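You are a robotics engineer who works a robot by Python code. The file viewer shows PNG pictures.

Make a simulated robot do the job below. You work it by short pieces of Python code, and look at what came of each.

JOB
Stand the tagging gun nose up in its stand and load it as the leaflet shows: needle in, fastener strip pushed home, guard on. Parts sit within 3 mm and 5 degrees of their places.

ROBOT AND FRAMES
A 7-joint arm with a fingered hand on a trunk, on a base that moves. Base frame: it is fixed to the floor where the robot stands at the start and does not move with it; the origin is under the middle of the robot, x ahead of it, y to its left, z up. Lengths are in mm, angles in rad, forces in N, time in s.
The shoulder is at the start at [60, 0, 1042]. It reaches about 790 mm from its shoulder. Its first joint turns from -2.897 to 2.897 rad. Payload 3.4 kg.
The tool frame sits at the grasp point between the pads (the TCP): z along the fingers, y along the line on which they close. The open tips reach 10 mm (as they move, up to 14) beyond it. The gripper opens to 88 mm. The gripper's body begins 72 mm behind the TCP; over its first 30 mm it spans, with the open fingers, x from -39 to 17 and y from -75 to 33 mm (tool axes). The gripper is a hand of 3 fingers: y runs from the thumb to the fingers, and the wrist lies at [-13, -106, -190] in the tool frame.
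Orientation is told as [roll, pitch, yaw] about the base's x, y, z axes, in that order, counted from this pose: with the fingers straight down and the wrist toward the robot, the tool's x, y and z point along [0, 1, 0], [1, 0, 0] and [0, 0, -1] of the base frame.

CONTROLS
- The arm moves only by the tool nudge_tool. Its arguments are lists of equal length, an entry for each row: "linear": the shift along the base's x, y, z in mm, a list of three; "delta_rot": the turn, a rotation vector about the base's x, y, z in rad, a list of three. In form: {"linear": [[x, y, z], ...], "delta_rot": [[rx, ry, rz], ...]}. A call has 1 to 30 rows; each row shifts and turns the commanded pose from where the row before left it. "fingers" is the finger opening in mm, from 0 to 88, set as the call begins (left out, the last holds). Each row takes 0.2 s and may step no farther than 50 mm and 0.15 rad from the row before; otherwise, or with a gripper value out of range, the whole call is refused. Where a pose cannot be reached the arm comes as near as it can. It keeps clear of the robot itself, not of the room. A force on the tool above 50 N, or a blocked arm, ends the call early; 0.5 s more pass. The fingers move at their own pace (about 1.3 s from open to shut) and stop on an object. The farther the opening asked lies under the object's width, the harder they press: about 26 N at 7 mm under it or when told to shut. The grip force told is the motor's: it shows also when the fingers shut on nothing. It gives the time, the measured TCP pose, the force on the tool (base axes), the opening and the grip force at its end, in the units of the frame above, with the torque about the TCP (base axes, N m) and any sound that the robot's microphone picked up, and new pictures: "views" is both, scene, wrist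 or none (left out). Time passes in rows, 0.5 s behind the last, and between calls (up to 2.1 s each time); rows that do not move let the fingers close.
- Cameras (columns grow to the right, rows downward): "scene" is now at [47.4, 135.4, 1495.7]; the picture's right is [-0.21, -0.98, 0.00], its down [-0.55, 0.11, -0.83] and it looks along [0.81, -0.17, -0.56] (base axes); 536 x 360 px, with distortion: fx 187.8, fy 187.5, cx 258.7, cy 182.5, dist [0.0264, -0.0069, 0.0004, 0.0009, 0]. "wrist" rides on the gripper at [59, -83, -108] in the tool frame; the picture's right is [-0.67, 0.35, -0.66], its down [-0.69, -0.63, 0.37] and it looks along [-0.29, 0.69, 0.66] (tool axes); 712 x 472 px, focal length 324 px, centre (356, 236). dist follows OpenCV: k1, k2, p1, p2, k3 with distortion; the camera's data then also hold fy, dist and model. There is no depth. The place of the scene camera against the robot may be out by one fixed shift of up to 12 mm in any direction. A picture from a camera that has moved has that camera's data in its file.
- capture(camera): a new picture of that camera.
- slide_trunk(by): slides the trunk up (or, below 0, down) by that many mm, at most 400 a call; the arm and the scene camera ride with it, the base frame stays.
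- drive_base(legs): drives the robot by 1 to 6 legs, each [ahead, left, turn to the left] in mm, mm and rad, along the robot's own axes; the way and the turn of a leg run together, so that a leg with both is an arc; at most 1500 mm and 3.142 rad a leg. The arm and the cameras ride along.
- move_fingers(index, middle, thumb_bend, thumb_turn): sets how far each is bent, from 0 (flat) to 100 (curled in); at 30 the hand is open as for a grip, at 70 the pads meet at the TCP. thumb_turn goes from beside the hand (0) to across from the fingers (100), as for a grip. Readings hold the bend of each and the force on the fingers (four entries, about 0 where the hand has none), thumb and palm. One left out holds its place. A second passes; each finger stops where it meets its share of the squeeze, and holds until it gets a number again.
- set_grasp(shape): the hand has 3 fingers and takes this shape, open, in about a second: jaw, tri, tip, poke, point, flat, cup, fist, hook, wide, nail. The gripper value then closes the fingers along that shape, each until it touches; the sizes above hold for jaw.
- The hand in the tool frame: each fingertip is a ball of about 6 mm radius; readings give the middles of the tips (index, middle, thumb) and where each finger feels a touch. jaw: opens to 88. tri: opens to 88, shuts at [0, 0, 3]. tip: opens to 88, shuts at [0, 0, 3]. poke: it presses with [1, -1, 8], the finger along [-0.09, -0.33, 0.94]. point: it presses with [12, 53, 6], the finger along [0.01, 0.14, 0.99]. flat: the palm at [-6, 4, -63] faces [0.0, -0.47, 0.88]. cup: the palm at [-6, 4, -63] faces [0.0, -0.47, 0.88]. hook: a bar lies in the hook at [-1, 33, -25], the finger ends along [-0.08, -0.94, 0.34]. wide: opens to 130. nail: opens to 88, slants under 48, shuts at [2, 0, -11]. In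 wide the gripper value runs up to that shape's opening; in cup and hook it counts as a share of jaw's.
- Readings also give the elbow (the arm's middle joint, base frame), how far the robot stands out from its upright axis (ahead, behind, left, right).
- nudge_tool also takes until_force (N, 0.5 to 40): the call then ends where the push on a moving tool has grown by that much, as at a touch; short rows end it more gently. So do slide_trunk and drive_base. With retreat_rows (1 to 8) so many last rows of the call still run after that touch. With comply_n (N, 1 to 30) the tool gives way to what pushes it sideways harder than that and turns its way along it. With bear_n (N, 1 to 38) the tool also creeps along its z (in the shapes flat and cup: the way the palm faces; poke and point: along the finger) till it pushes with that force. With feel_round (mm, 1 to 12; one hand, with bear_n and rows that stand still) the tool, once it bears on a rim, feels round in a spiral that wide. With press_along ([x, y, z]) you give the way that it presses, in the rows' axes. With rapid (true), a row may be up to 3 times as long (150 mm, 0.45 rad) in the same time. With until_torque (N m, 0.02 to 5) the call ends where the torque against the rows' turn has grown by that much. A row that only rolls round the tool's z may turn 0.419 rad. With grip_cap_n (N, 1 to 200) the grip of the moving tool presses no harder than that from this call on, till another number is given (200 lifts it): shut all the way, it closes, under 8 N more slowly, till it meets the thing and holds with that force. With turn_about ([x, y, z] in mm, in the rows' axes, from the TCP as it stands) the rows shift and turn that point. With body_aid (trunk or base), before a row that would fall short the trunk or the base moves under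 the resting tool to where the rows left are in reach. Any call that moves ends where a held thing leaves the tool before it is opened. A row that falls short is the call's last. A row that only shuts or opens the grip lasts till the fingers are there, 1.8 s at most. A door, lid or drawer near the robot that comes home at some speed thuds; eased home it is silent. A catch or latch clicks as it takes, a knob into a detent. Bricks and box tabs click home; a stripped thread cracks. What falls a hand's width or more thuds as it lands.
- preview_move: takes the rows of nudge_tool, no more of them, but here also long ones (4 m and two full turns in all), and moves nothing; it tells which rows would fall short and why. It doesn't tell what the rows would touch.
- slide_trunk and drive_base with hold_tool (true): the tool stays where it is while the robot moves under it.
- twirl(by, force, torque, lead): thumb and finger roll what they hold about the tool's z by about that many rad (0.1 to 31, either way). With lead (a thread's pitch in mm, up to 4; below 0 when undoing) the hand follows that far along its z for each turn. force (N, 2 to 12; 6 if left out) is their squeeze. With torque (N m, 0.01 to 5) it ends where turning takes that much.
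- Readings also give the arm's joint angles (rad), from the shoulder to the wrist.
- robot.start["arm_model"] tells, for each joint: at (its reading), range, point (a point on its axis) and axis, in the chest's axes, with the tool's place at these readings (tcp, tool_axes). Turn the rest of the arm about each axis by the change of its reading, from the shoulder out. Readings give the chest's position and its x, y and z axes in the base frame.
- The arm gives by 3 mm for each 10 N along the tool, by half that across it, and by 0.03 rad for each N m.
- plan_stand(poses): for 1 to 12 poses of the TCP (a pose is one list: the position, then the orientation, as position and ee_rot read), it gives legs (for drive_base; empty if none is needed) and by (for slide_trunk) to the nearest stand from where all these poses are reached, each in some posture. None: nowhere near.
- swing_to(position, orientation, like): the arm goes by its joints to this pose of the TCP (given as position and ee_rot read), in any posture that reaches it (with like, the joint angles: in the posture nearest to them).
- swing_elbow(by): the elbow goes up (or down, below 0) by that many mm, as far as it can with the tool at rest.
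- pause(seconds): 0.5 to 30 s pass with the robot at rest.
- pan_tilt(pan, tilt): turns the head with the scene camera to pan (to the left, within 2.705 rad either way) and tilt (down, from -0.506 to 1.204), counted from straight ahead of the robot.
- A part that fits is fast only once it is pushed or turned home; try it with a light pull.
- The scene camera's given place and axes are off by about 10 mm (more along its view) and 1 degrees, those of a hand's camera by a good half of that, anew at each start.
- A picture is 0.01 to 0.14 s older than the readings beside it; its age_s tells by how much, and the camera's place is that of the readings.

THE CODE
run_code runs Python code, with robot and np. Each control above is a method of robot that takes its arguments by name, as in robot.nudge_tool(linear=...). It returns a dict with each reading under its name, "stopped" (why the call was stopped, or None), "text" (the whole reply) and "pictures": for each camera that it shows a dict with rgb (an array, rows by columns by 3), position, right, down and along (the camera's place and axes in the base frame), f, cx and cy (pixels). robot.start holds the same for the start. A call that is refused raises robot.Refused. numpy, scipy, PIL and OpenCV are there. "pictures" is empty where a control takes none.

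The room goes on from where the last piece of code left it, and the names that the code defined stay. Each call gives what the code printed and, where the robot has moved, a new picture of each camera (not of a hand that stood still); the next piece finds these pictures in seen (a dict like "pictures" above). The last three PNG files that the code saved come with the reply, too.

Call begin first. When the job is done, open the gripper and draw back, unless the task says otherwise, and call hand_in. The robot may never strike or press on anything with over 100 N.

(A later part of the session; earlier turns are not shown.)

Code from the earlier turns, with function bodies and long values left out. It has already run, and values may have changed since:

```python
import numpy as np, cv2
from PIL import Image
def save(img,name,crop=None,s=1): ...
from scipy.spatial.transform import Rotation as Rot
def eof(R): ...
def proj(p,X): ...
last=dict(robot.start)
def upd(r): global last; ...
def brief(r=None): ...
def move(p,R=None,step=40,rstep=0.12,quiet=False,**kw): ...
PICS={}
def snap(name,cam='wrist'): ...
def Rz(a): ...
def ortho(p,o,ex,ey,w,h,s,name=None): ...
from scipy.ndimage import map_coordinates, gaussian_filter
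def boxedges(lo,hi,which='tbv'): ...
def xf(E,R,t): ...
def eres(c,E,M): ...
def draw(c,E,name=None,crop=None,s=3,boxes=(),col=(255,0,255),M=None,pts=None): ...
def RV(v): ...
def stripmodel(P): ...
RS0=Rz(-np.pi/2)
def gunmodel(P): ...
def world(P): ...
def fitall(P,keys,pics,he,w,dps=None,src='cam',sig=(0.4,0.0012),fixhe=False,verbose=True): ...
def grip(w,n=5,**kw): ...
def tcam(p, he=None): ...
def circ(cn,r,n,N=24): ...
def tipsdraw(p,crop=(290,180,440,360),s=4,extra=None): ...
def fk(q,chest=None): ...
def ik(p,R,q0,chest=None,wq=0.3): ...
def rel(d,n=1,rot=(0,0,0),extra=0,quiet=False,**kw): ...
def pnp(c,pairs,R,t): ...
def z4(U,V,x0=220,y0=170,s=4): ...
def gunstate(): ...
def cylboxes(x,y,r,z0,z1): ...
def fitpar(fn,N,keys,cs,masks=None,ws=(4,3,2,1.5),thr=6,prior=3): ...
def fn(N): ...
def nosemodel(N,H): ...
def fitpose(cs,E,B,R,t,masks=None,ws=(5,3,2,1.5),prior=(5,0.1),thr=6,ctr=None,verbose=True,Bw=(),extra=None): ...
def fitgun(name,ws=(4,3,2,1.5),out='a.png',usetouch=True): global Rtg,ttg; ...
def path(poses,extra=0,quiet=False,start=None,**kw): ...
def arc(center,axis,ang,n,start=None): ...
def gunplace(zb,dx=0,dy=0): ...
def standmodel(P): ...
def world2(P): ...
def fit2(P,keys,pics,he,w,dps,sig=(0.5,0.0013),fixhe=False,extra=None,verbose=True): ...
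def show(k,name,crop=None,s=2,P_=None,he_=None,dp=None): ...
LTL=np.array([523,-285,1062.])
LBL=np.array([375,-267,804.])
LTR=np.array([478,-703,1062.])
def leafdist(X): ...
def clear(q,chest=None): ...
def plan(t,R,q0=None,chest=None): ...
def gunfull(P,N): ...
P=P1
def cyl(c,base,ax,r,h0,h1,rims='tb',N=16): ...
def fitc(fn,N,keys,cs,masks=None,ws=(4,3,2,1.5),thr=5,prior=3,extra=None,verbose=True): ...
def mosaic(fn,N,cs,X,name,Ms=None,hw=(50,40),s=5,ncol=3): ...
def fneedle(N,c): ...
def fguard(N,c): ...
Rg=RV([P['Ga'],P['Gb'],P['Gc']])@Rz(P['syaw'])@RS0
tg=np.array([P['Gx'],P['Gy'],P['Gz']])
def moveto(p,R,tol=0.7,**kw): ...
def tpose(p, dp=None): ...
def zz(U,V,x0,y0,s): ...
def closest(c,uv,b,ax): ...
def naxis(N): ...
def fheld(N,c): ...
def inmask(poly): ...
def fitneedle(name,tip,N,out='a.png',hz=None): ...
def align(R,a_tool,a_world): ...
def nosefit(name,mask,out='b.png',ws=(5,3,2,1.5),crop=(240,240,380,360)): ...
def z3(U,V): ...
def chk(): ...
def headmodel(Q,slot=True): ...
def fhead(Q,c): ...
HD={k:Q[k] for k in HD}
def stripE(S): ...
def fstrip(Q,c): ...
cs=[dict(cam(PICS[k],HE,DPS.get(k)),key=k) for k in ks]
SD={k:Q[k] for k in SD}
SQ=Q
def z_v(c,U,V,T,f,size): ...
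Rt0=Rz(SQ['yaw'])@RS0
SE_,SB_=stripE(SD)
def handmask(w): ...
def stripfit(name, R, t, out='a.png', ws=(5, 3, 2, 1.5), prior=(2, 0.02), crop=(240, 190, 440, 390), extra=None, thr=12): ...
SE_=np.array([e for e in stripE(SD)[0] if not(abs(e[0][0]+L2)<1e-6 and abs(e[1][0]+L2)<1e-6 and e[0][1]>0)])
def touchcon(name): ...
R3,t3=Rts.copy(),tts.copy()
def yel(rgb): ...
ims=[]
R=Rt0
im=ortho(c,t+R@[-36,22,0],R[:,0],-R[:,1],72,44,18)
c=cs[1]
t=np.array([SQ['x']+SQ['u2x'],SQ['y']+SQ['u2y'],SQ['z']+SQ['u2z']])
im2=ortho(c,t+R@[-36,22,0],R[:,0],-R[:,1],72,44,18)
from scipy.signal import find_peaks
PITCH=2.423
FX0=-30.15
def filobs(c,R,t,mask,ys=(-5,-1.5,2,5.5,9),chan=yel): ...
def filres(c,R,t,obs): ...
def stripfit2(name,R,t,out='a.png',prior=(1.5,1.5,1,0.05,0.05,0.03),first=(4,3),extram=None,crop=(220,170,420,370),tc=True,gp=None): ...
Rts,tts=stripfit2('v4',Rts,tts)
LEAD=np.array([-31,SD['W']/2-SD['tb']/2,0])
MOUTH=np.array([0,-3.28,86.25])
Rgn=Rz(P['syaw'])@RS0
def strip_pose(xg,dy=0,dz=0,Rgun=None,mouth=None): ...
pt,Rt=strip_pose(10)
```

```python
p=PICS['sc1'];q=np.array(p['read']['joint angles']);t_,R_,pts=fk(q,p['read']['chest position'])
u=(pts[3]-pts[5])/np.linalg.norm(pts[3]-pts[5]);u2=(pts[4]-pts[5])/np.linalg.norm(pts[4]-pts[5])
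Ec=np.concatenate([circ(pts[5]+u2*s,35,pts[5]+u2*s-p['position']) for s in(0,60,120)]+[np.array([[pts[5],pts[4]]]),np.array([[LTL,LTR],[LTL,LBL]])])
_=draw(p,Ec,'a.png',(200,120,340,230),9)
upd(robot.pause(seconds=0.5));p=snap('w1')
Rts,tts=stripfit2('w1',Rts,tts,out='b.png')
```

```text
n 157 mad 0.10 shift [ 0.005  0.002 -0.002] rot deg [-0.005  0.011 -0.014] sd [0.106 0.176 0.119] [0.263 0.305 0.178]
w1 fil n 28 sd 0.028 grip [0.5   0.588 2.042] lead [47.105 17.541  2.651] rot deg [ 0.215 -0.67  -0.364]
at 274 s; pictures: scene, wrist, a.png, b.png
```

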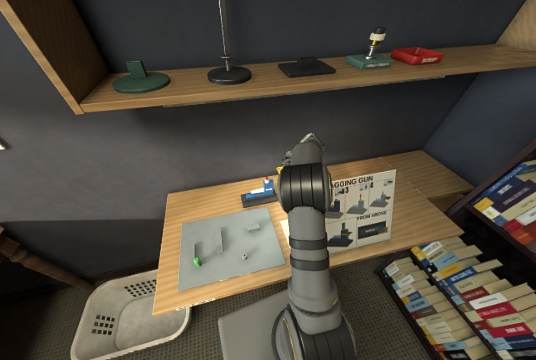

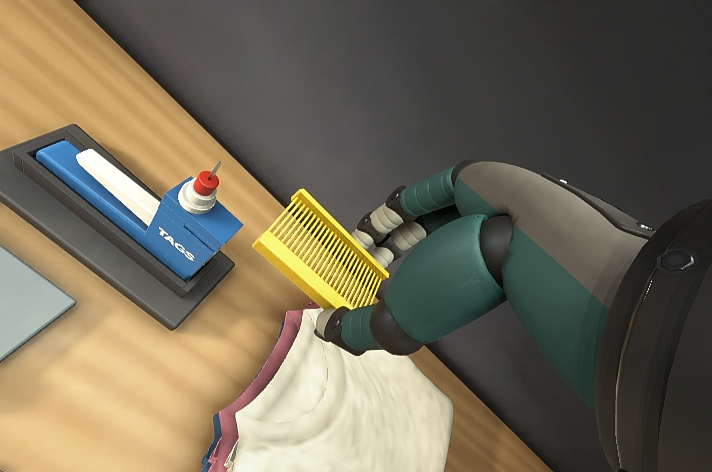

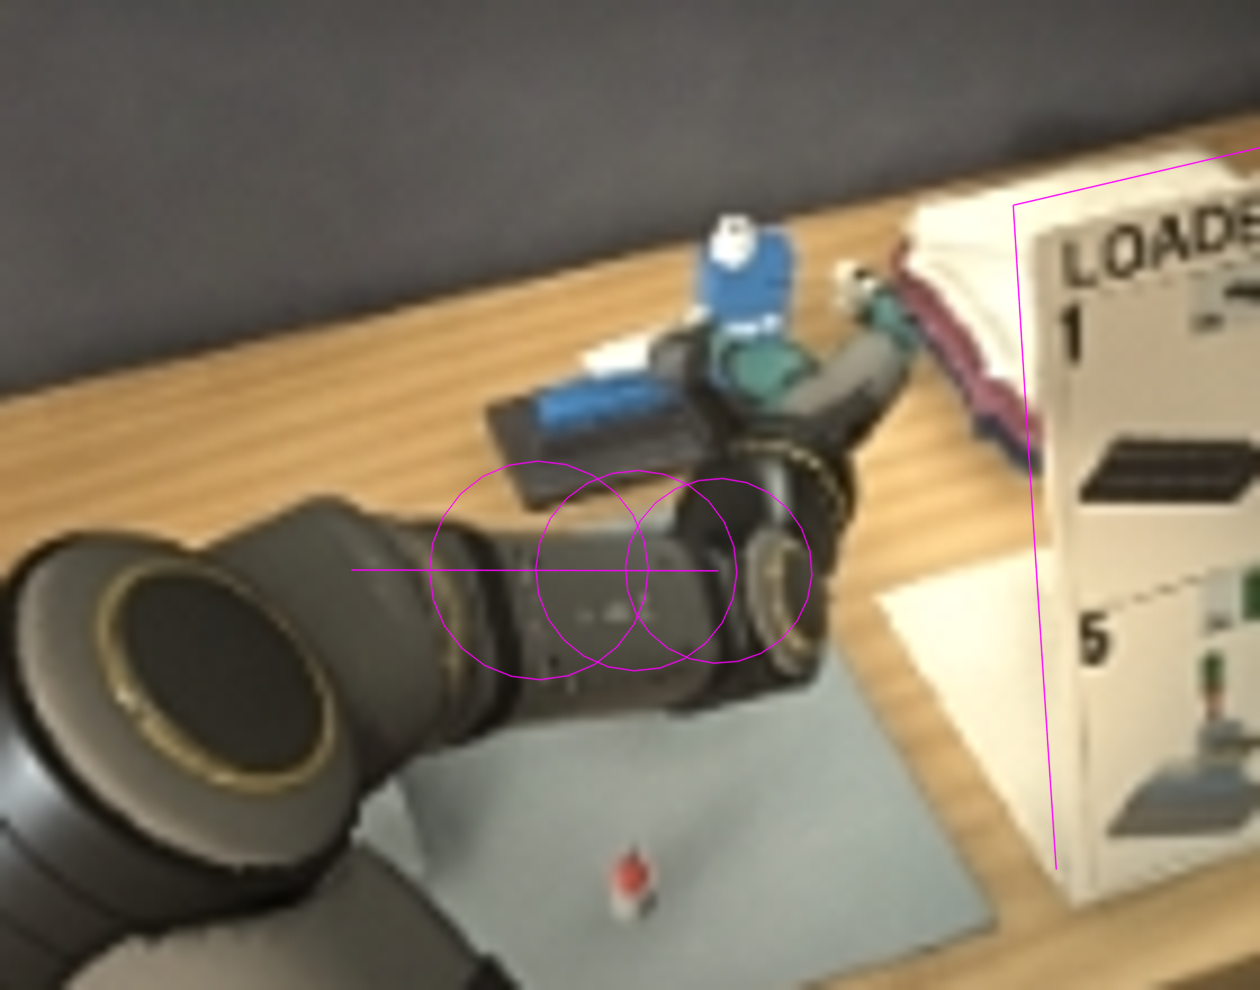

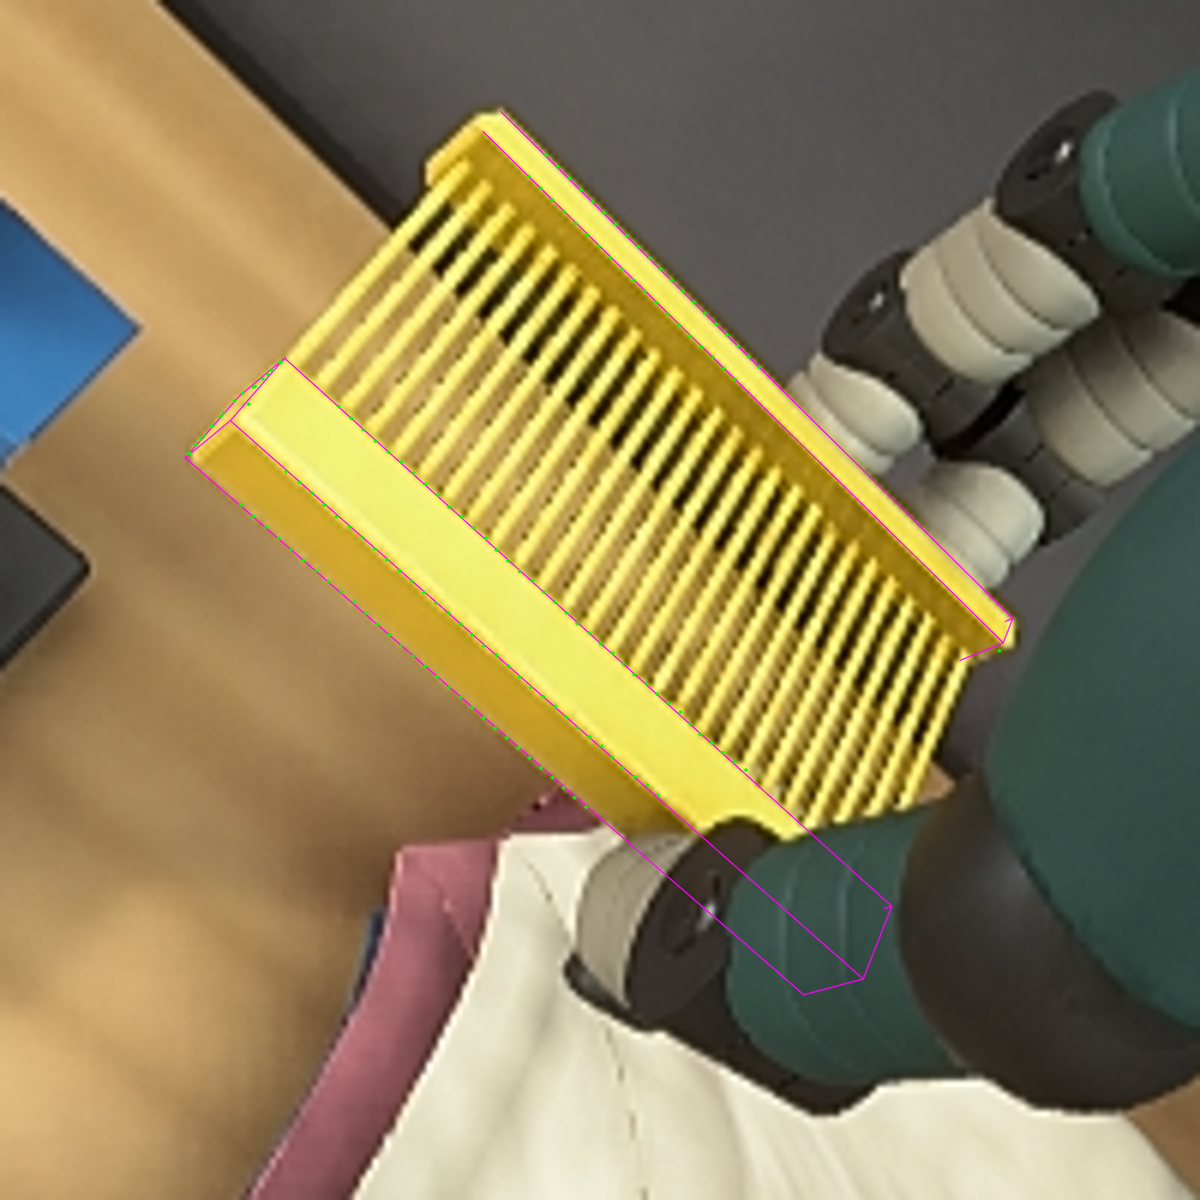

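```python
pt,Rt=strip_pose(10)
move(pt+[0,0,35],Rt,step=8,until_force=4);chk()
moveto(pt,Rt,step=4,until_force=3);chk()
upd(robot.pause(seconds=0.8));p=snap('w2')
Rts,tts=stripfit2('w2',Rts,tts,out=None)
HE_,HB_=headmodel(HD,slot=False)
def headfit(name,Rgun,tgun,ws=(5,3,2,1.5),prior=(2,2,2,0.01,0.01,0.01),out='a.png',crop=(170,90,400,330)):
    # gun pose in the tool frame
    p=PICS[name];c=tcam(p);m=handmask(p['read']['fingertips'])
    Bw=[(Rts,tts,np.array(lo)-1.5,np.array(hi)+1.5) for lo,hi in SB_]
    R,t,Ms=fitpose([c],HE_,HB_,Rgun,tgun,[m],ws=ws,prior=prior,ctr=MOUTH,Bw=Bw)
    lead=(tts+Rts@LEAD-t)@R-MOUTH;rr=Rot.from_matrix(R.T@Rts).as_rotvec()*57.3
    print('lead - mouth (gun axes)',lead,'strip rot vs gun deg',rr)
    if out:
        Em=np.array([[[0,-5.3,80.8],[0,-5.3,91.6]],[[0,-1.25,80.8],[0,-1.25,91.6]],[[0,-5.3,91.6],[0,-1.25,91.6]],[[0,-5.3,80.8],[0,-1.25,80.8]]])
        draw(c,np.concatenate([xf(HE_,R,t),xf(SE_,Rts,tts)]),out,crop,5,[(R,t,lo,hi) for lo,hi in HB_]+[(Rts,tts,lo,hi) for lo,hi in SB_],M=Ms[0])
    return R,t,lead,rr
a1,R1=tpose(p)
Rh,th,lead,rr=headfit('w2',R1.T@Rgn,R1.T@(tg+Rg@MOUTH-Rgn@MOUTH-a1))
print('gun mouth world',a1+R1@(th+Rh@MOUTH),tg+Rg@MOUTH,'rot',Rot.from_matrix(R1@Rh@Rgn.T).as_rotvec()*57.3)
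```

```text
t 276.5 pos [685.8, -367.3, 938.6] rot [0.013, -0.008, -0.11] F [0.5, -0.1, -0.3] M [0.01, 0.0, -0.02] w 32.5 g 10.1 stop None
q [0.176, 0.757, -0.41, 1.48, -2.072, -0.525, 2.016] elbow [357.0, -207.8, 1274.0] clear (np.float64(90.0), np.float64(91.0), np.float64(91.0))
t 279.0 pos [688.3, -367.7, 902.9] rot [0.013, -0.007, -0.113] F [0.7, 0.4, 0.0] M [-0.01, 0.03, 0.04] w 32.9 g 9.9 stop None
q [0.218, 0.831, -0.349, 1.468, -1.988, -0.466, 1.918] elbow [365.0, -215.2, 1257.5] clear (np.float64(64.0), np.float64(74.0), np.float64(105.0))
n 158 mad 0.14 shift [ 0.    -0.012 -0.025] rot deg [ 0.005 -0.005 -0.014] sd [0.103 0.186 0.138] [0.273 0.273 0.156]
w2 fil n 28 sd 0.023 grip [1.26  0.993 2.314] lead [47.372 19.24   1.57 ] rot deg [0.282 1.027 1.231]
n 233 mad 0.21 shift [-1.157 -0.815 -0.571] rot deg [-0.533 -0.266  0.597] sd [0.045 0.167 0.165] [0.257 0.103 0.207]
lead - mouth (gun axes) [7.936 3.446 0.34 ] strip rot vs gun deg [-0.384  1.961 -1.164]
gun mouth world [ 710.067 -313.452  901.152] [ 711.012 -312.388  900.601] rot [-0.319 -0.493 -0.605]
at 280 s; pictures: scene, wrist, a.png
```

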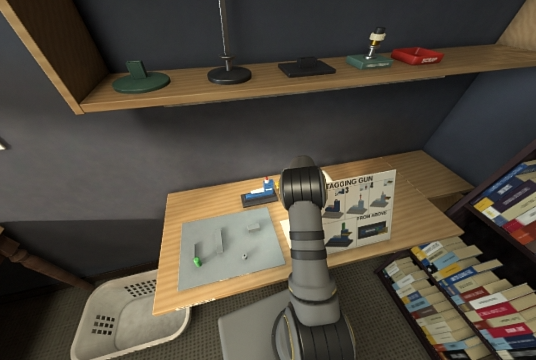

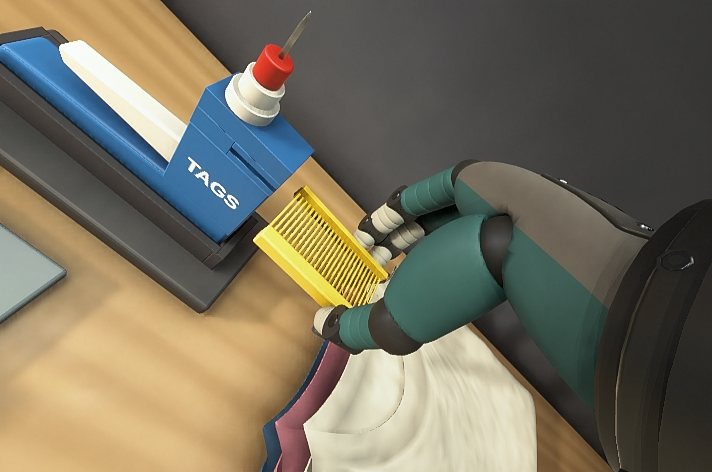

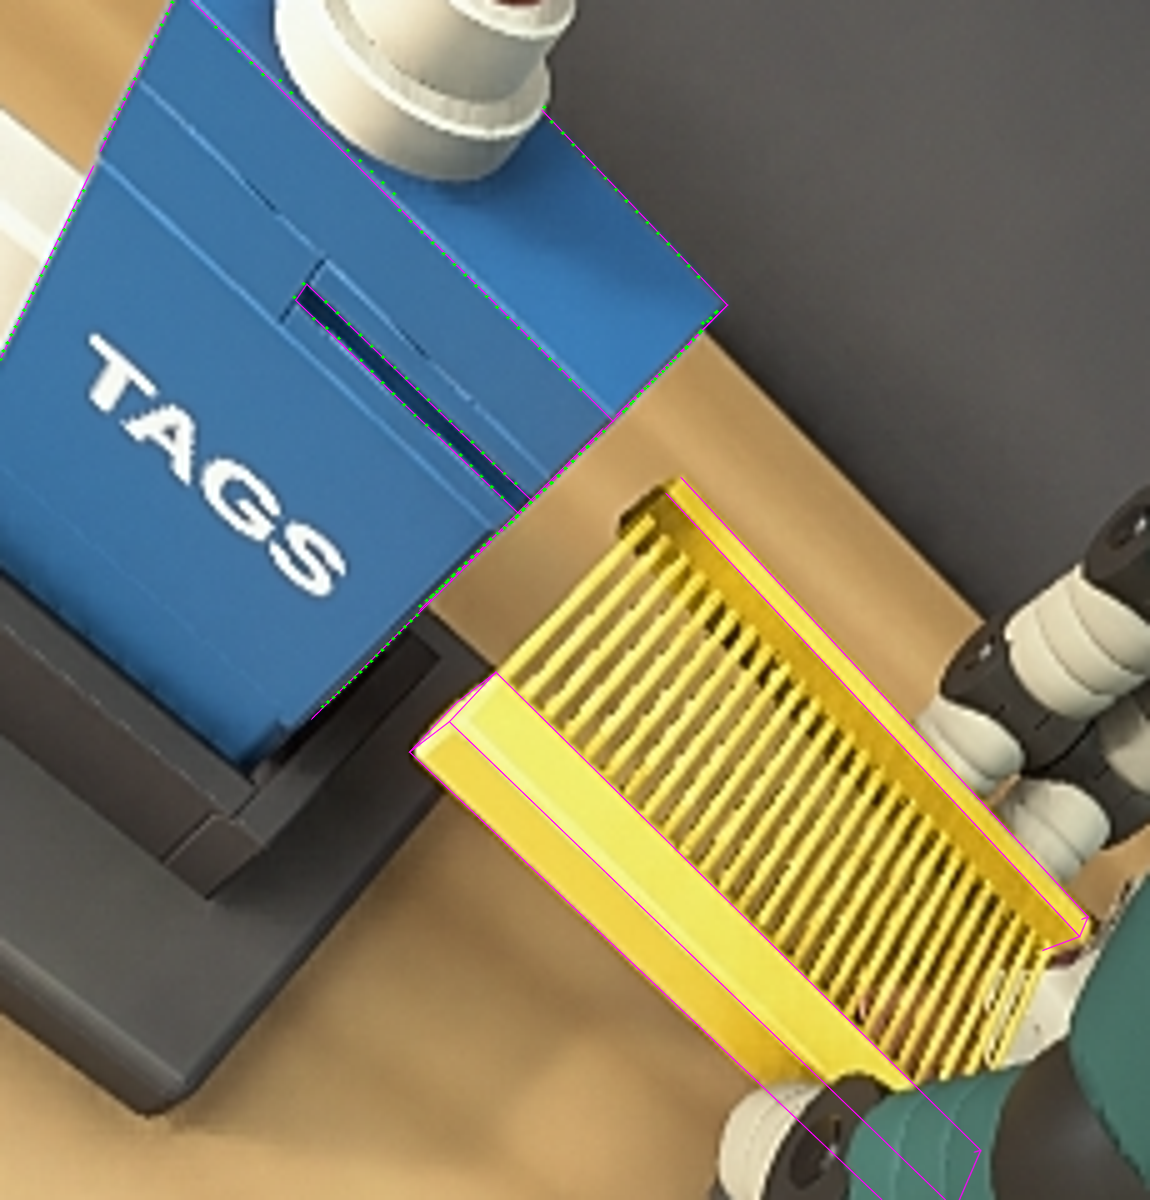

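```python
def correct(target,gain=1.0,rg=1.0,n=3,**kw):
    a1,R1=tpose(PICS[CUR]);Rw=R1@Rh
    rv=-Rw@(rr/57.3)*rg;pl=R1@(tts+Rts@LEAD)
    d=Rw@(np.array(target)-lead)*gain-(RV(rv)@pl-pl)
    print('move',d,rv)
    return rel(d,n=n,rot=rv,**kw)
def look(name,ws=(5,3,2,1.5),pause=0.7,**kw):
    global Rts,tts,Rh,th,lead,rr,CUR
    a0,R0_=tpose(PICS[CUR]);Rw=R0_@Rh;tw=a0+R0_@th
    upd(robot.pause(seconds=pause));p=snap(name);CUR=name;a1,R1=tpose(p)
    Rh,th=R1.T@Rw,R1.T@(tw-a1)
    c=tcam(p);m=np.ones((472,712),np.uint8)
    hull=cv2.convexHull(proj(c,xf(np.array(boxedges((-46,-10.5,30),(1,11.5,102))),Rh,th).reshape(-1,3)).astype(np.int32));cv2.fillConvexPoly(m,hull,0)
    Rts,tts=stripfit2(name,Rts,tts,out=None,extram=m)
    Rh,th,lead,rr=headfit(name,Rh,th,ws=ws,**kw)
    print('F',last['ft_force'],'fingers',last['finger forces'],'gun rot',Rot.from_matrix(R1@Rh@Rgn.T).as_rotvec()*57.3,'mouth',a1+R1@(th+Rh@MOUTH))
CUR='w2'
correct([3.5,0,0],until_force=2)
look('w3')
```

```text
move [-2.019  4.372  1.122] [-0.035 -0.003  0.02 ]
t 280.9 pos [684.6, -364.5, 902.4] rot [-0.024, -0.009, -0.091] F [-0.9, 0.7, -0.1] M [0.01, -0.01, -0.02] w 32.6 g 9.9 stop None
n 158 mad 0.11 shift [-0.023 -0.011 -0.016] rot deg [-0.007 -0.068  0.053] sd [0.107 0.186 0.136] [0.281 0.276 0.16 ]
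w3 fil n 30 sd 0.029 grip [0.17  0.834 2.742] lead [47.15  16.725  2.301] rot deg [-0.063  0.518 -1.666]
n 195 mad 0.19 shift [-0.451  0.405  0.963] rot deg [-0.199  0.186 -0.123] sd [0.049 0.216 0.187] [0.276 0.124 0.286]
lead - mouth (gun axes) [ 5.168 -3.62  -0.765] strip rot vs gun deg [-0.079 -0.751  2.68 ]
F [0.2, 0.0, -0.9] fingers [4.9, 3.7, 0.0, 0.0, 8.6, 0.0] gun rot [-0.152 -0.706 -0.476] mouth [ 710.436 -313.963  900.205]
at 282 s; pictures: scene, wrist, a.png
```

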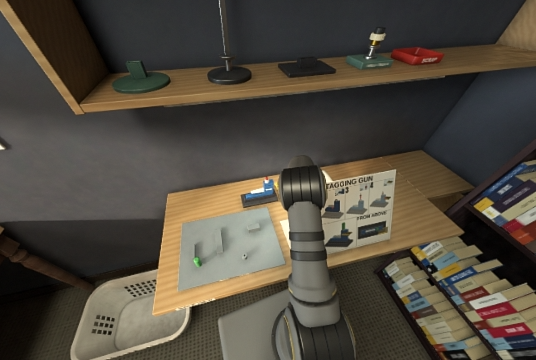

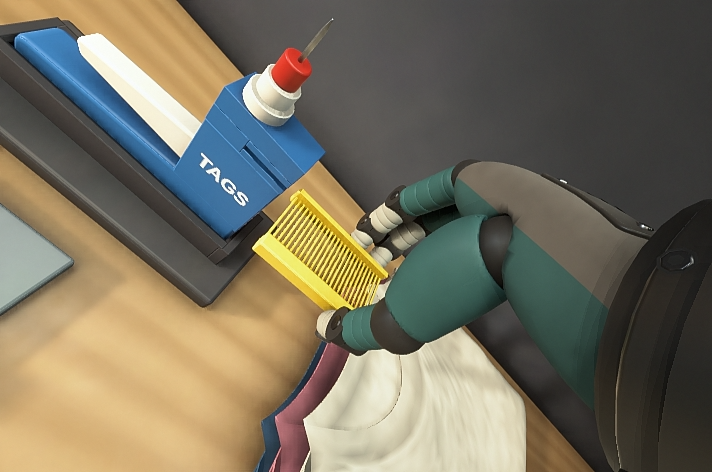

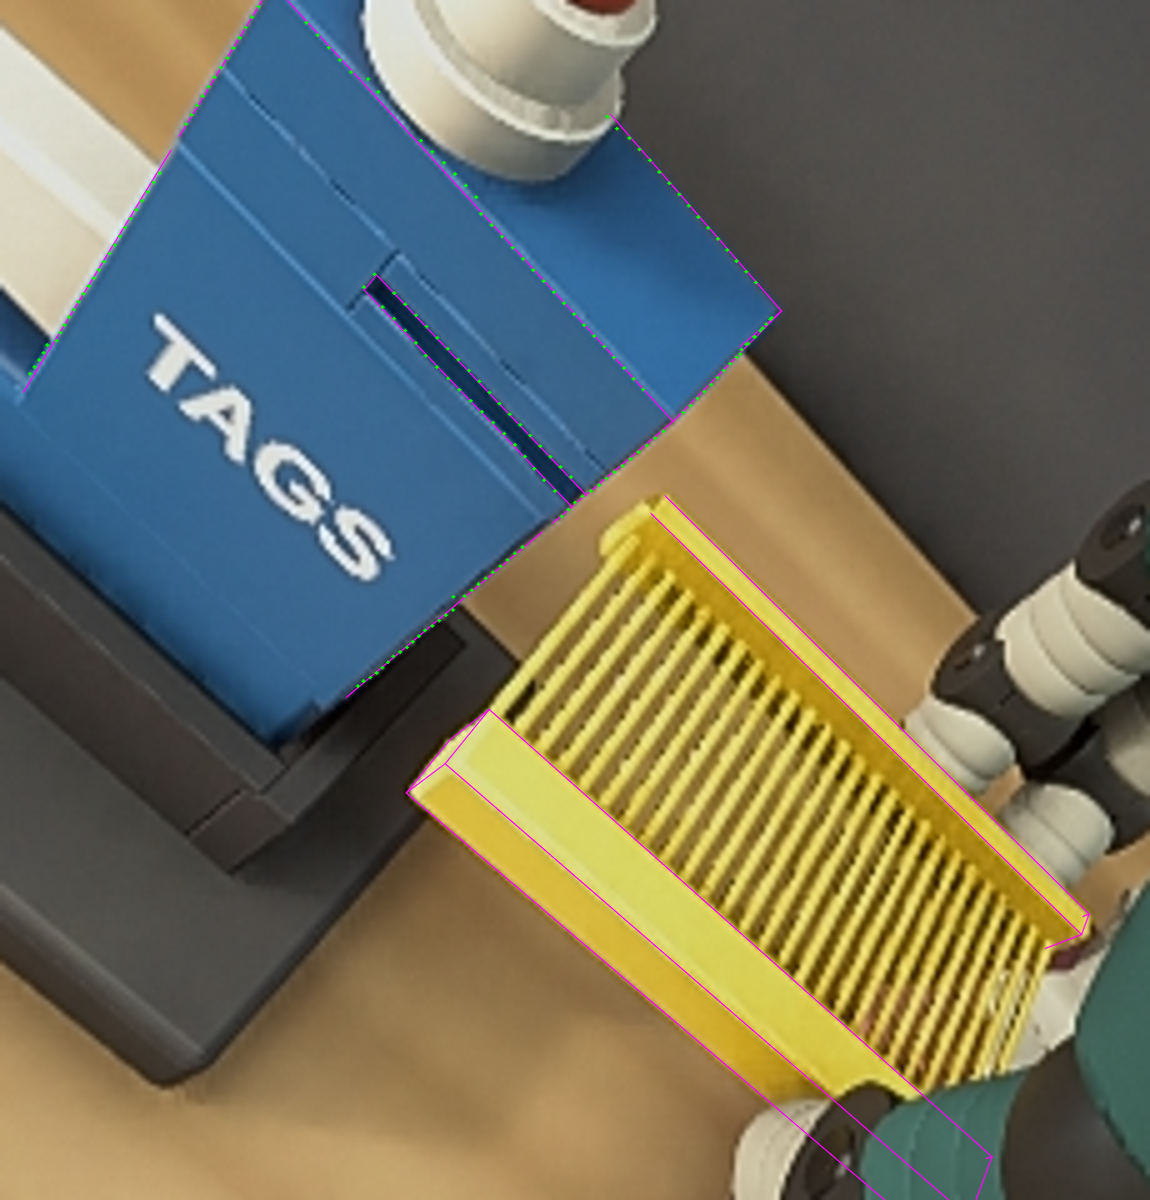

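```python
import io,contextlib
def qlook(name,**kw):
    with contextlib.redirect_stdout(io.StringIO()): look(name,**kw)
    print(name,'lead in tool',tts+Rts@LEAD,'rot',Rot.from_matrix(Rts@np.diag([-1,1,-1])).as_rotvec()*57.3,'| vs gun',lead,rr,'|',last['finger forces'],last['bend'])
qlook('w4',pause=1.0,out=None)
qlook('w5',pause=2.0,out=None)
rel(Rgn@[0,2.0,0],n=4,quiet=True)
qlook('w6',out=None)
rel(Rgn@[0,1.0,0.6],n=4,quiet=True)
qlook('w7',out=None)
rel(Rgn@[2,0,0],n=4,quiet=True)
qlook('w8',out=None)
rel(Rgn@[-2,0,0],n=4,quiet=True)
qlook('w9')
```

```text
w4 lead in tool [47.352 17.248  2.254] rot [ 0.341  0.639 -1.201] | vs gun [ 4.951 -3.158 -0.724] [-0.571 -0.662  2.123] | [5.4, 3.6, 0.0, 0.0, 9.0, 0.0] [55.0, 55.0, 56.0, 100.0]
w5 lead in tool [47.421 17.994  2.298] rot [ 0.559  0.663 -0.313] | vs gun [ 4.889 -2.453 -0.732] [-0.781 -0.657  1.187] | [5.2, 3.7, 0.1, 0.0, 9.0, 0.0] [55.0, 55.0, 56.0, 100.0]
w6 lead in tool [47.403 17.954  2.306] rot [ 0.587  0.583 -0.308] | vs gun [ 4.194 -0.125 -1.542] [-0.757 -0.742  1.422] | [5.1, 3.8, 0.0, 0.1, 9.0, 0.0] [55.0, 55.0, 55.0, 100.0]
w7 lead in tool [47.392 17.979  2.345] rot [ 0.562  0.528 -0.299] | vs gun [ 4.845  0.562 -1.343] [-0.829 -0.773  1.241] | [5.1, 3.8, 0.1, 0.0, 9.0, 0.0] [55.0, 55.0, 55.0, 100.0]
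w8 lead in tool [47.066 17.666  2.197] rot [ 0.167  0.694 -0.286] | vs gun [ 7.34   0.164 -0.756] [-0.372 -0.589  1.333] | [4.8, 3.2, 0.0, 0.1, 8.1, 0.0] [55.0, 56.0, 56.0, 100.0]
w9 lead in tool [47.065 17.703  2.234] rot [ 0.129  0.721 -0.291] | vs gun [ 4.349  0.646 -0.691] [-0.443 -0.613  1.218] | [4.8, 3.2, 0.0, 0.0, 8.1, 0.0] [55.0, 56.0, 56.0, 100.0]
at 292 s; pictures: scene, wrist, a.png
```

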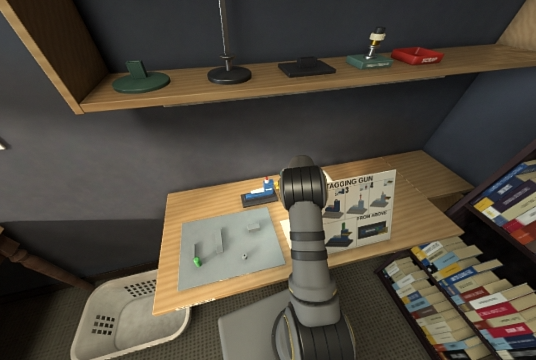

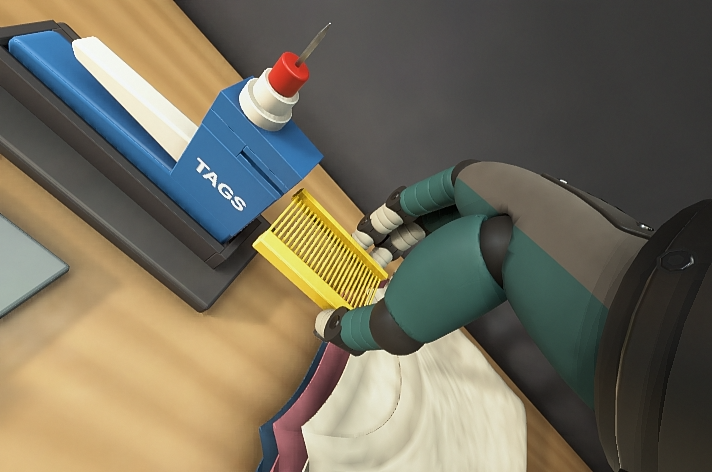

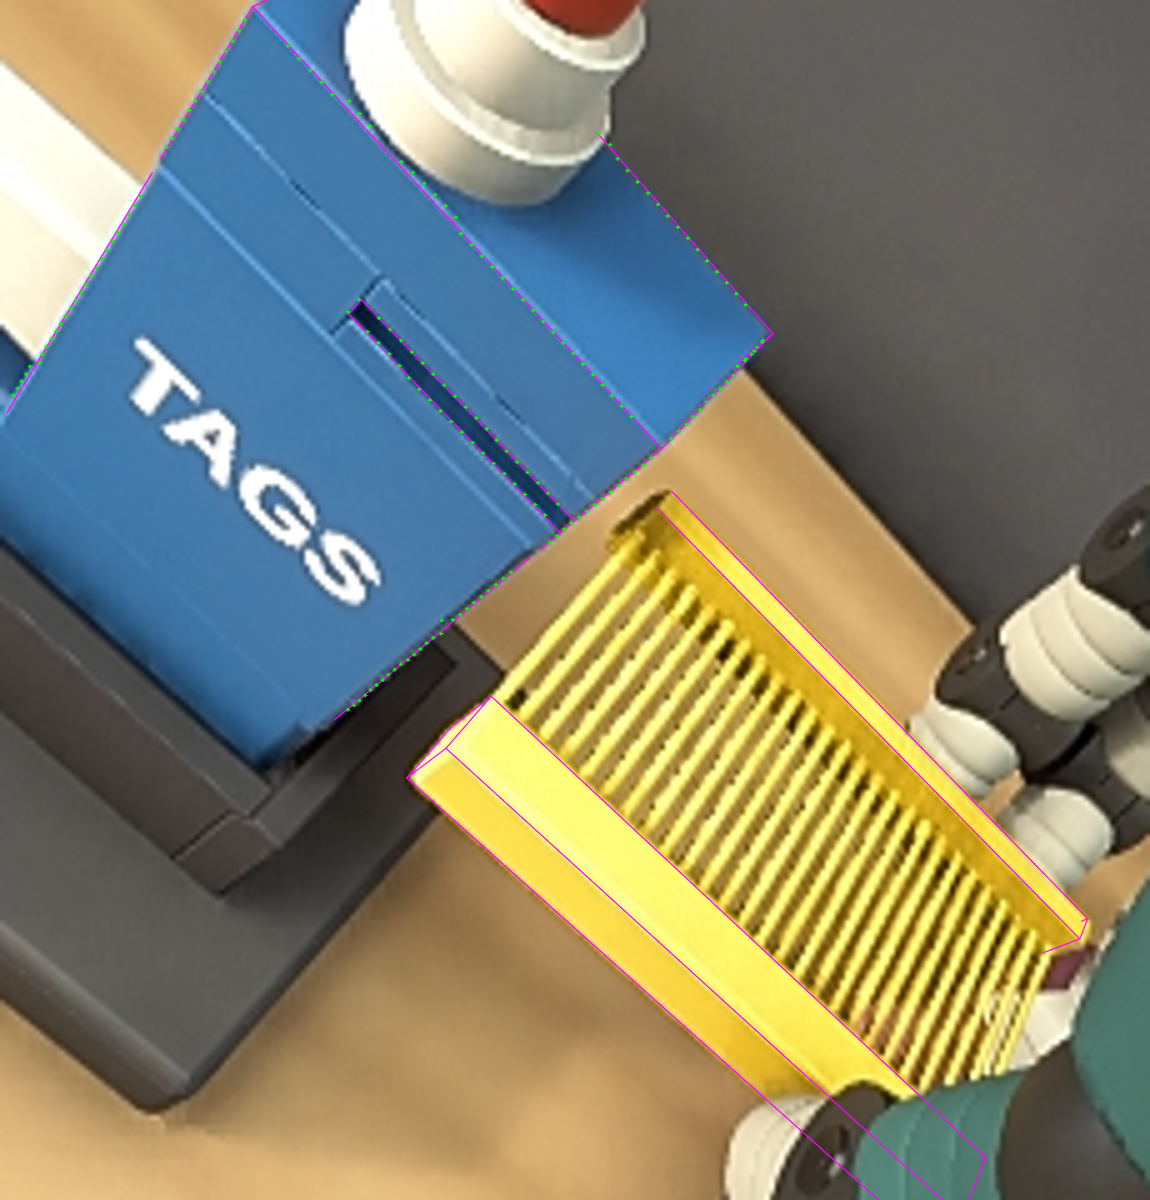

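```python
correct([2.5,0,0],rg=0.7,quiet=True,until_force=2)
qlook('x0',out=None)
for i in range(1,6):
    if abs(lead[1])<0.35 and abs(lead[2])<0.35 and lead[0]<3: break
    correct([2.0,0,0],gain=0.8,rg=0,n=2,quiet=True,until_force=2)
    qlook('x%d'%i,out=None)
_=headfit(CUR,Rh,th,ws=(1.5,))
```

```text
move [-1.136  2.218  0.221] [ 0.007 -0.006 -0.015]
x0 lead in tool [47.216 18.328  2.776] rot [ 0.21  -0.235  0.66 ] | vs gun [ 2.554  0.141 -0.669] [-0.46  -1.118 -0.354] | [5.0, 4.1, 0.0, 0.1, 9.0, 0.0] [55.0, 56.0, 55.0, 100.0]
move [-0.074  0.454  0.533] [ 0. -0.  0.]
x1 lead in tool [47.184 18.497  2.894] rot [ 0.183 -0.367  0.839] | vs gun [ 2.397  0.441 -0.14 ] [-0.319 -1.225 -0.467] | [5.1, 4.0, 0.0, 0.0, 9.0, 0.1] [55.0, 56.0, 55.0, 100.0]
move [-0.318  0.354  0.107] [ 0. -0.  0.]
x2 lead in tool [47.131 17.309  2.312] rot [-0.096  0.536 -0.624] | vs gun [ 1.872 -1.777  0.875] [-0.137 -0.335  0.903] | [4.9, 3.6, 0.0, 0.0, 8.5, 0.0] [55.0, 56.0, 56.0, 100.0]
move [ 1.414 -0.252 -0.677] [ 0. -0. -0.]
x3 lead in tool [47.114 17.61   2.224] rot [ 0.218  0.646 -0.364] | vs gun [ 1.211 -0.622  0.531] [-0.193 -0.235  0.662] | [5.2, 3.6, 0.0, 0.0, 8.8, 0.0] [55.0, 56.0, 56.0, 100.0]
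move [ 0.434 -0.681 -0.417] [ 0. -0. -0.]
x4 lead in tool [47.192 17.884  2.374] rot [ 0.314  0.442 -0.021] | vs gun [ 2.538  0.902 -0.181] [-0.375 -0.424  0.519] | [5.3, 3.5, 0.0, 0.0, 8.9, 0.0] [55.0, 56.0, 56.0, 100.0]
move [-0.672  0.508  0.136] [ 0. -0. -0.]
x5 lead in tool [47.203 17.895  2.387] rot [ 0.295  0.445 -0.034] | vs gun [2.133 0.252 0.04 ] [-0.346 -0.415  0.554] | [5.3, 3.6, 0.0, 0.1, 8.8, 0.0] [55.0, 56.0, 56.0, 100.0]
n 200 mad 0.17 shift [-0.002  0.002 -0.008] rot deg [-0.038 -0.014  0.013] sd [0.048 0.203 0.183] [0.264 0.123 0.282]
lead - mouth (gun axes) [2.131 0.25  0.031] strip rot vs gun deg [-0.385 -0.401  0.566]
at 301 s; pictures: scene, wrist, a.png
```

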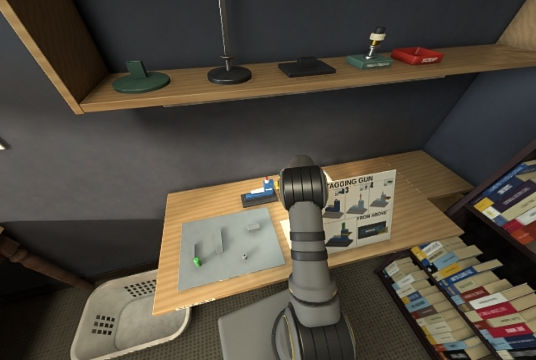

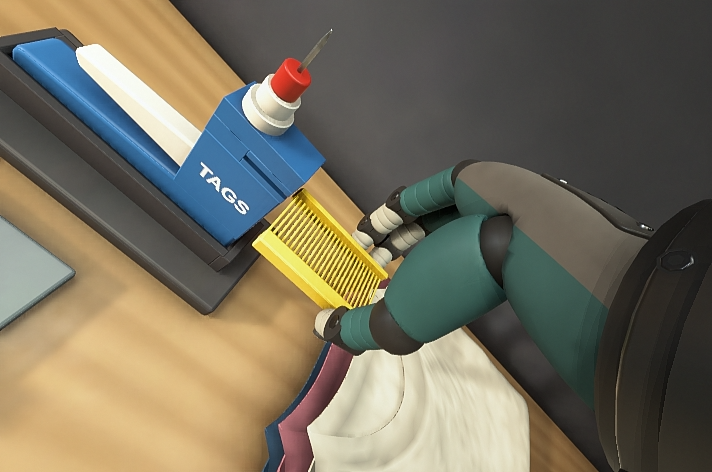

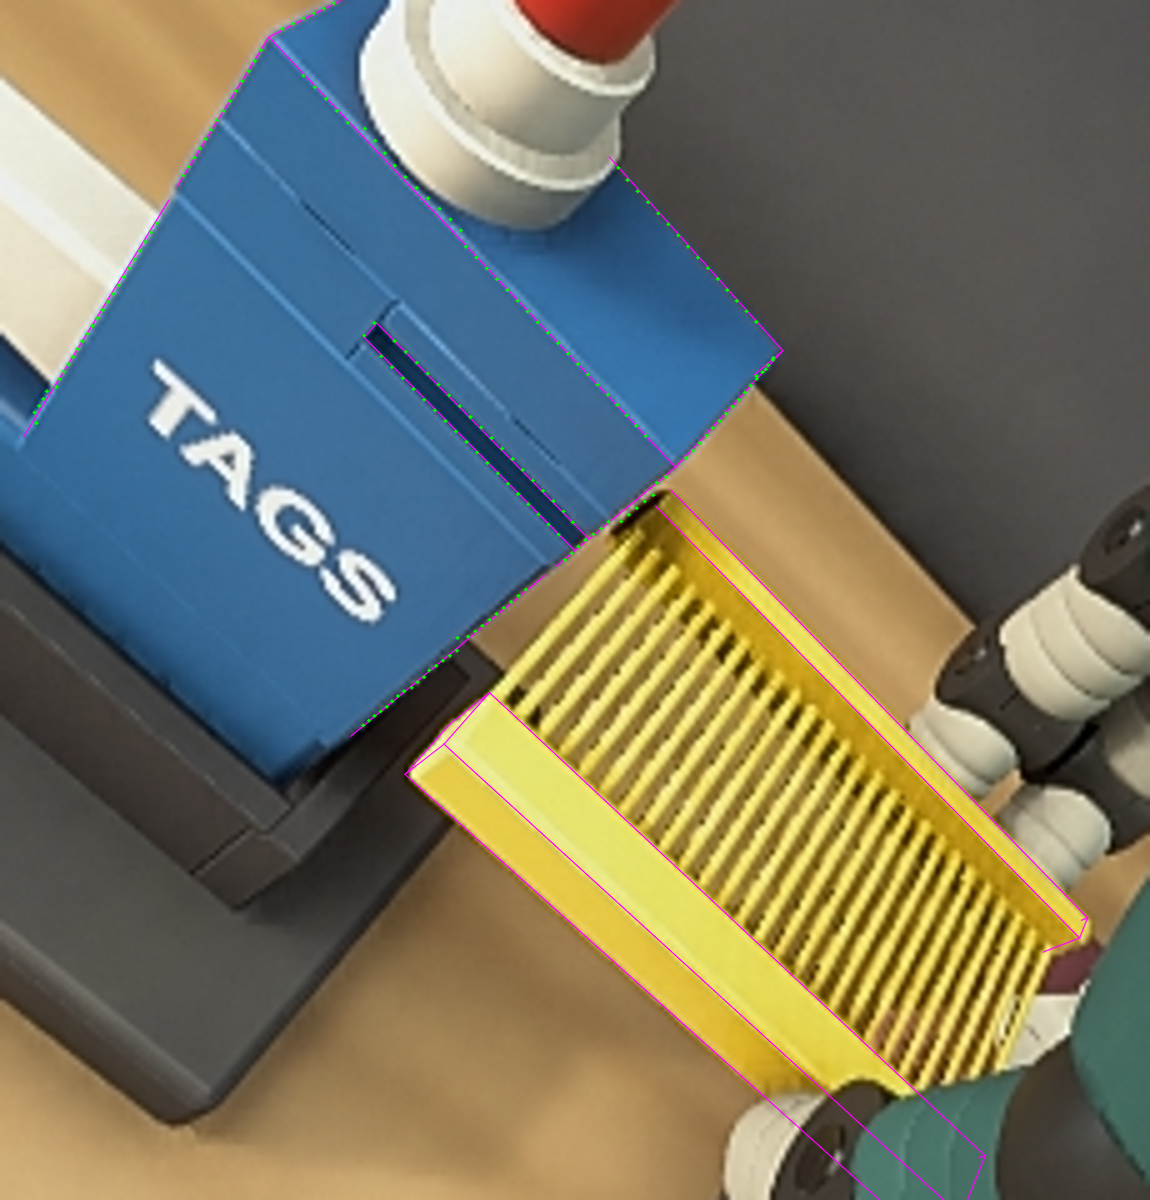

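```python
r=rel(Rgn@[-7,-0.2,0],n=10,until_force=1.5)
look('y1')
```

```text
t 303.3 pos [688.5, -357.0, 903.3] rot [-0.016, -0.013, -0.101] F [1.1, -0.7, 0.1] M [0.05, 0.0, 0.0] w 31.2 g 9.8 stop stopped in row 9: the force on the tool changed by as much as was asked; the commanded pose now lies on the row's line, as far along as the tool got
n 131 mad 0.16 shift [ 0.017 -0.043 -0.014] rot deg [ 0.029  0.103 -0.016] sd [0.173 0.244 0.189] [0.316 0.29  0.148]
y1 fil n 27 sd 0.053 grip [-0.27   0.052  3.312] lead [45.557 19.017  3.082] rot deg [5.382 2.397 2.113]
n 111 mad 0.28 shift [ 0.581 -0.515 -2.346] rot deg [ 0.217  0.551 -0.418] sd [0.111 0.389 0.354] [0.332 0.298 0.394]
lead - mouth (gun axes) [-1.072  1.113 -3.245] strip rot vs gun deg [-5.225  1.021 -2.132]
F [0.7, -0.6, 0.2] fingers [5.4, 3.4, 0.0, 0.0, 8.8, 0.0] gun rot [ 0.479 -0.577  0.035] mouth [ 710.097 -313.536  903.3  ]
at 304 s; pictures: scene, wrist, a.png
```

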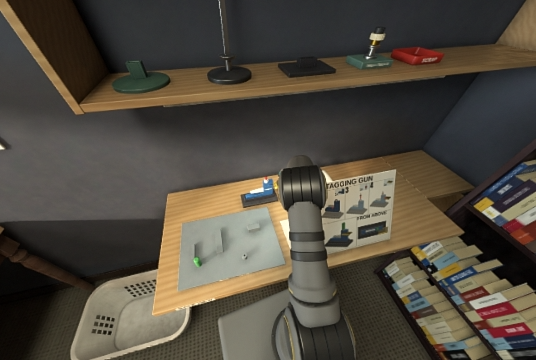

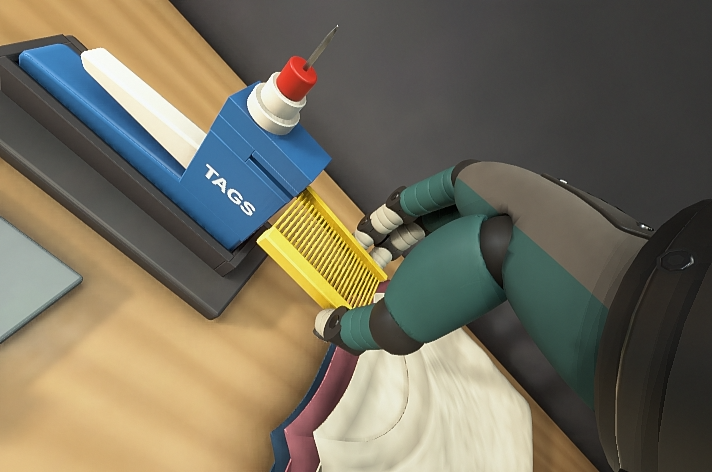

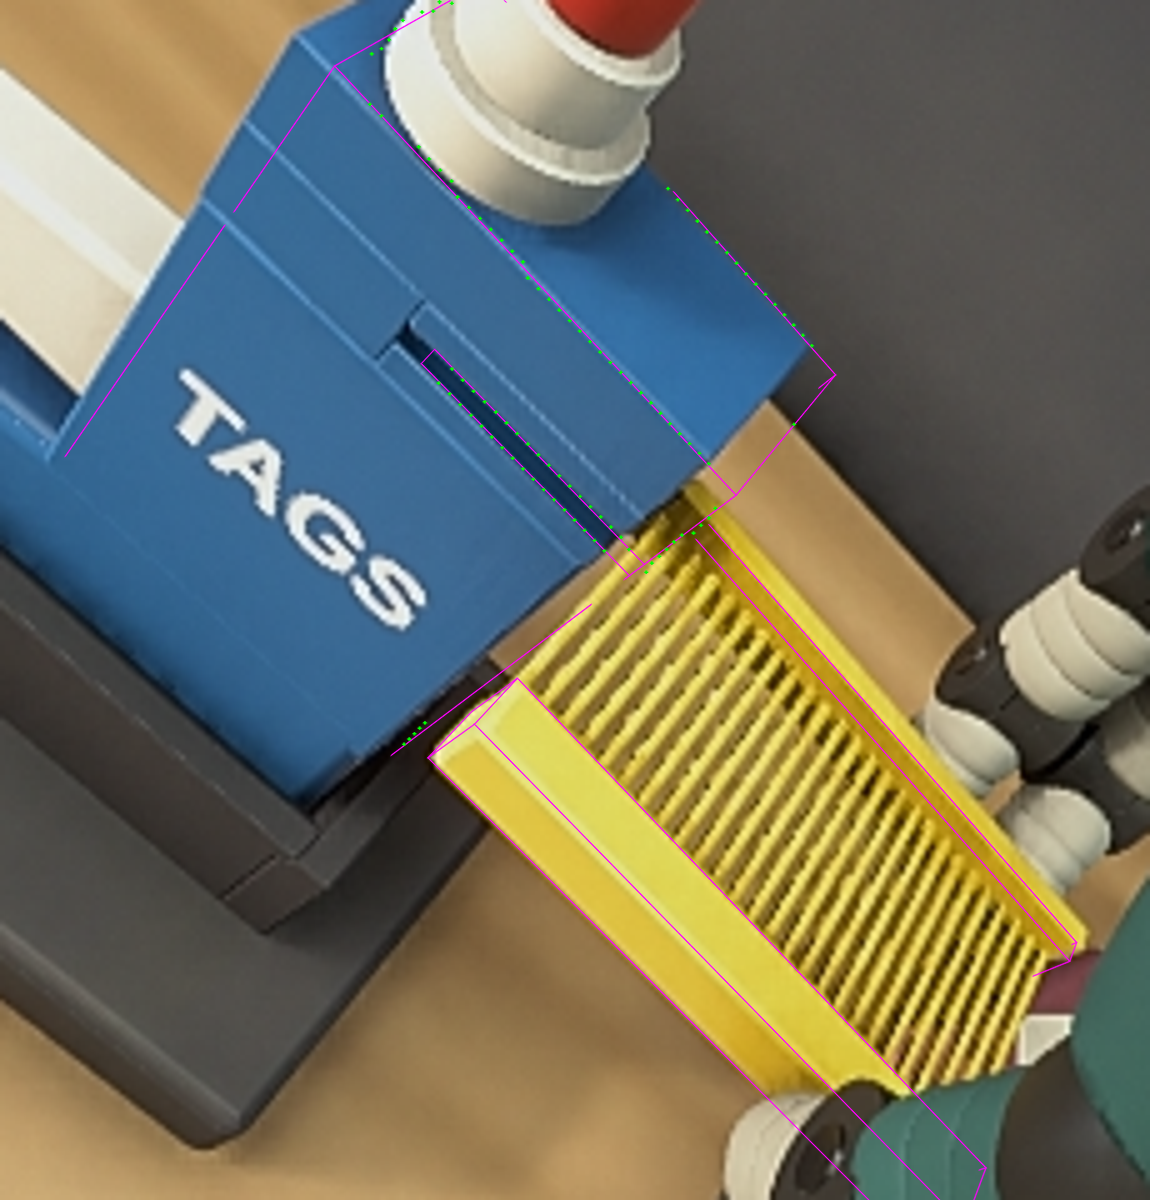

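```python
import inspect
print(CUR, list(PICS.keys())[-10:])
save(PICS['y1']['rgb'],'a.png',(170,90,400,330),5)
save(PICS['x5']['rgb'],'b.png',(170,90,400,330),5)
```

```text
y1 ['w7', 'w8', 'w9', 'x0', 'x1', 'x2', 'x3', 'x4', 'x5', 'y1']
at 304 s; pictures: a.png, b.png
```

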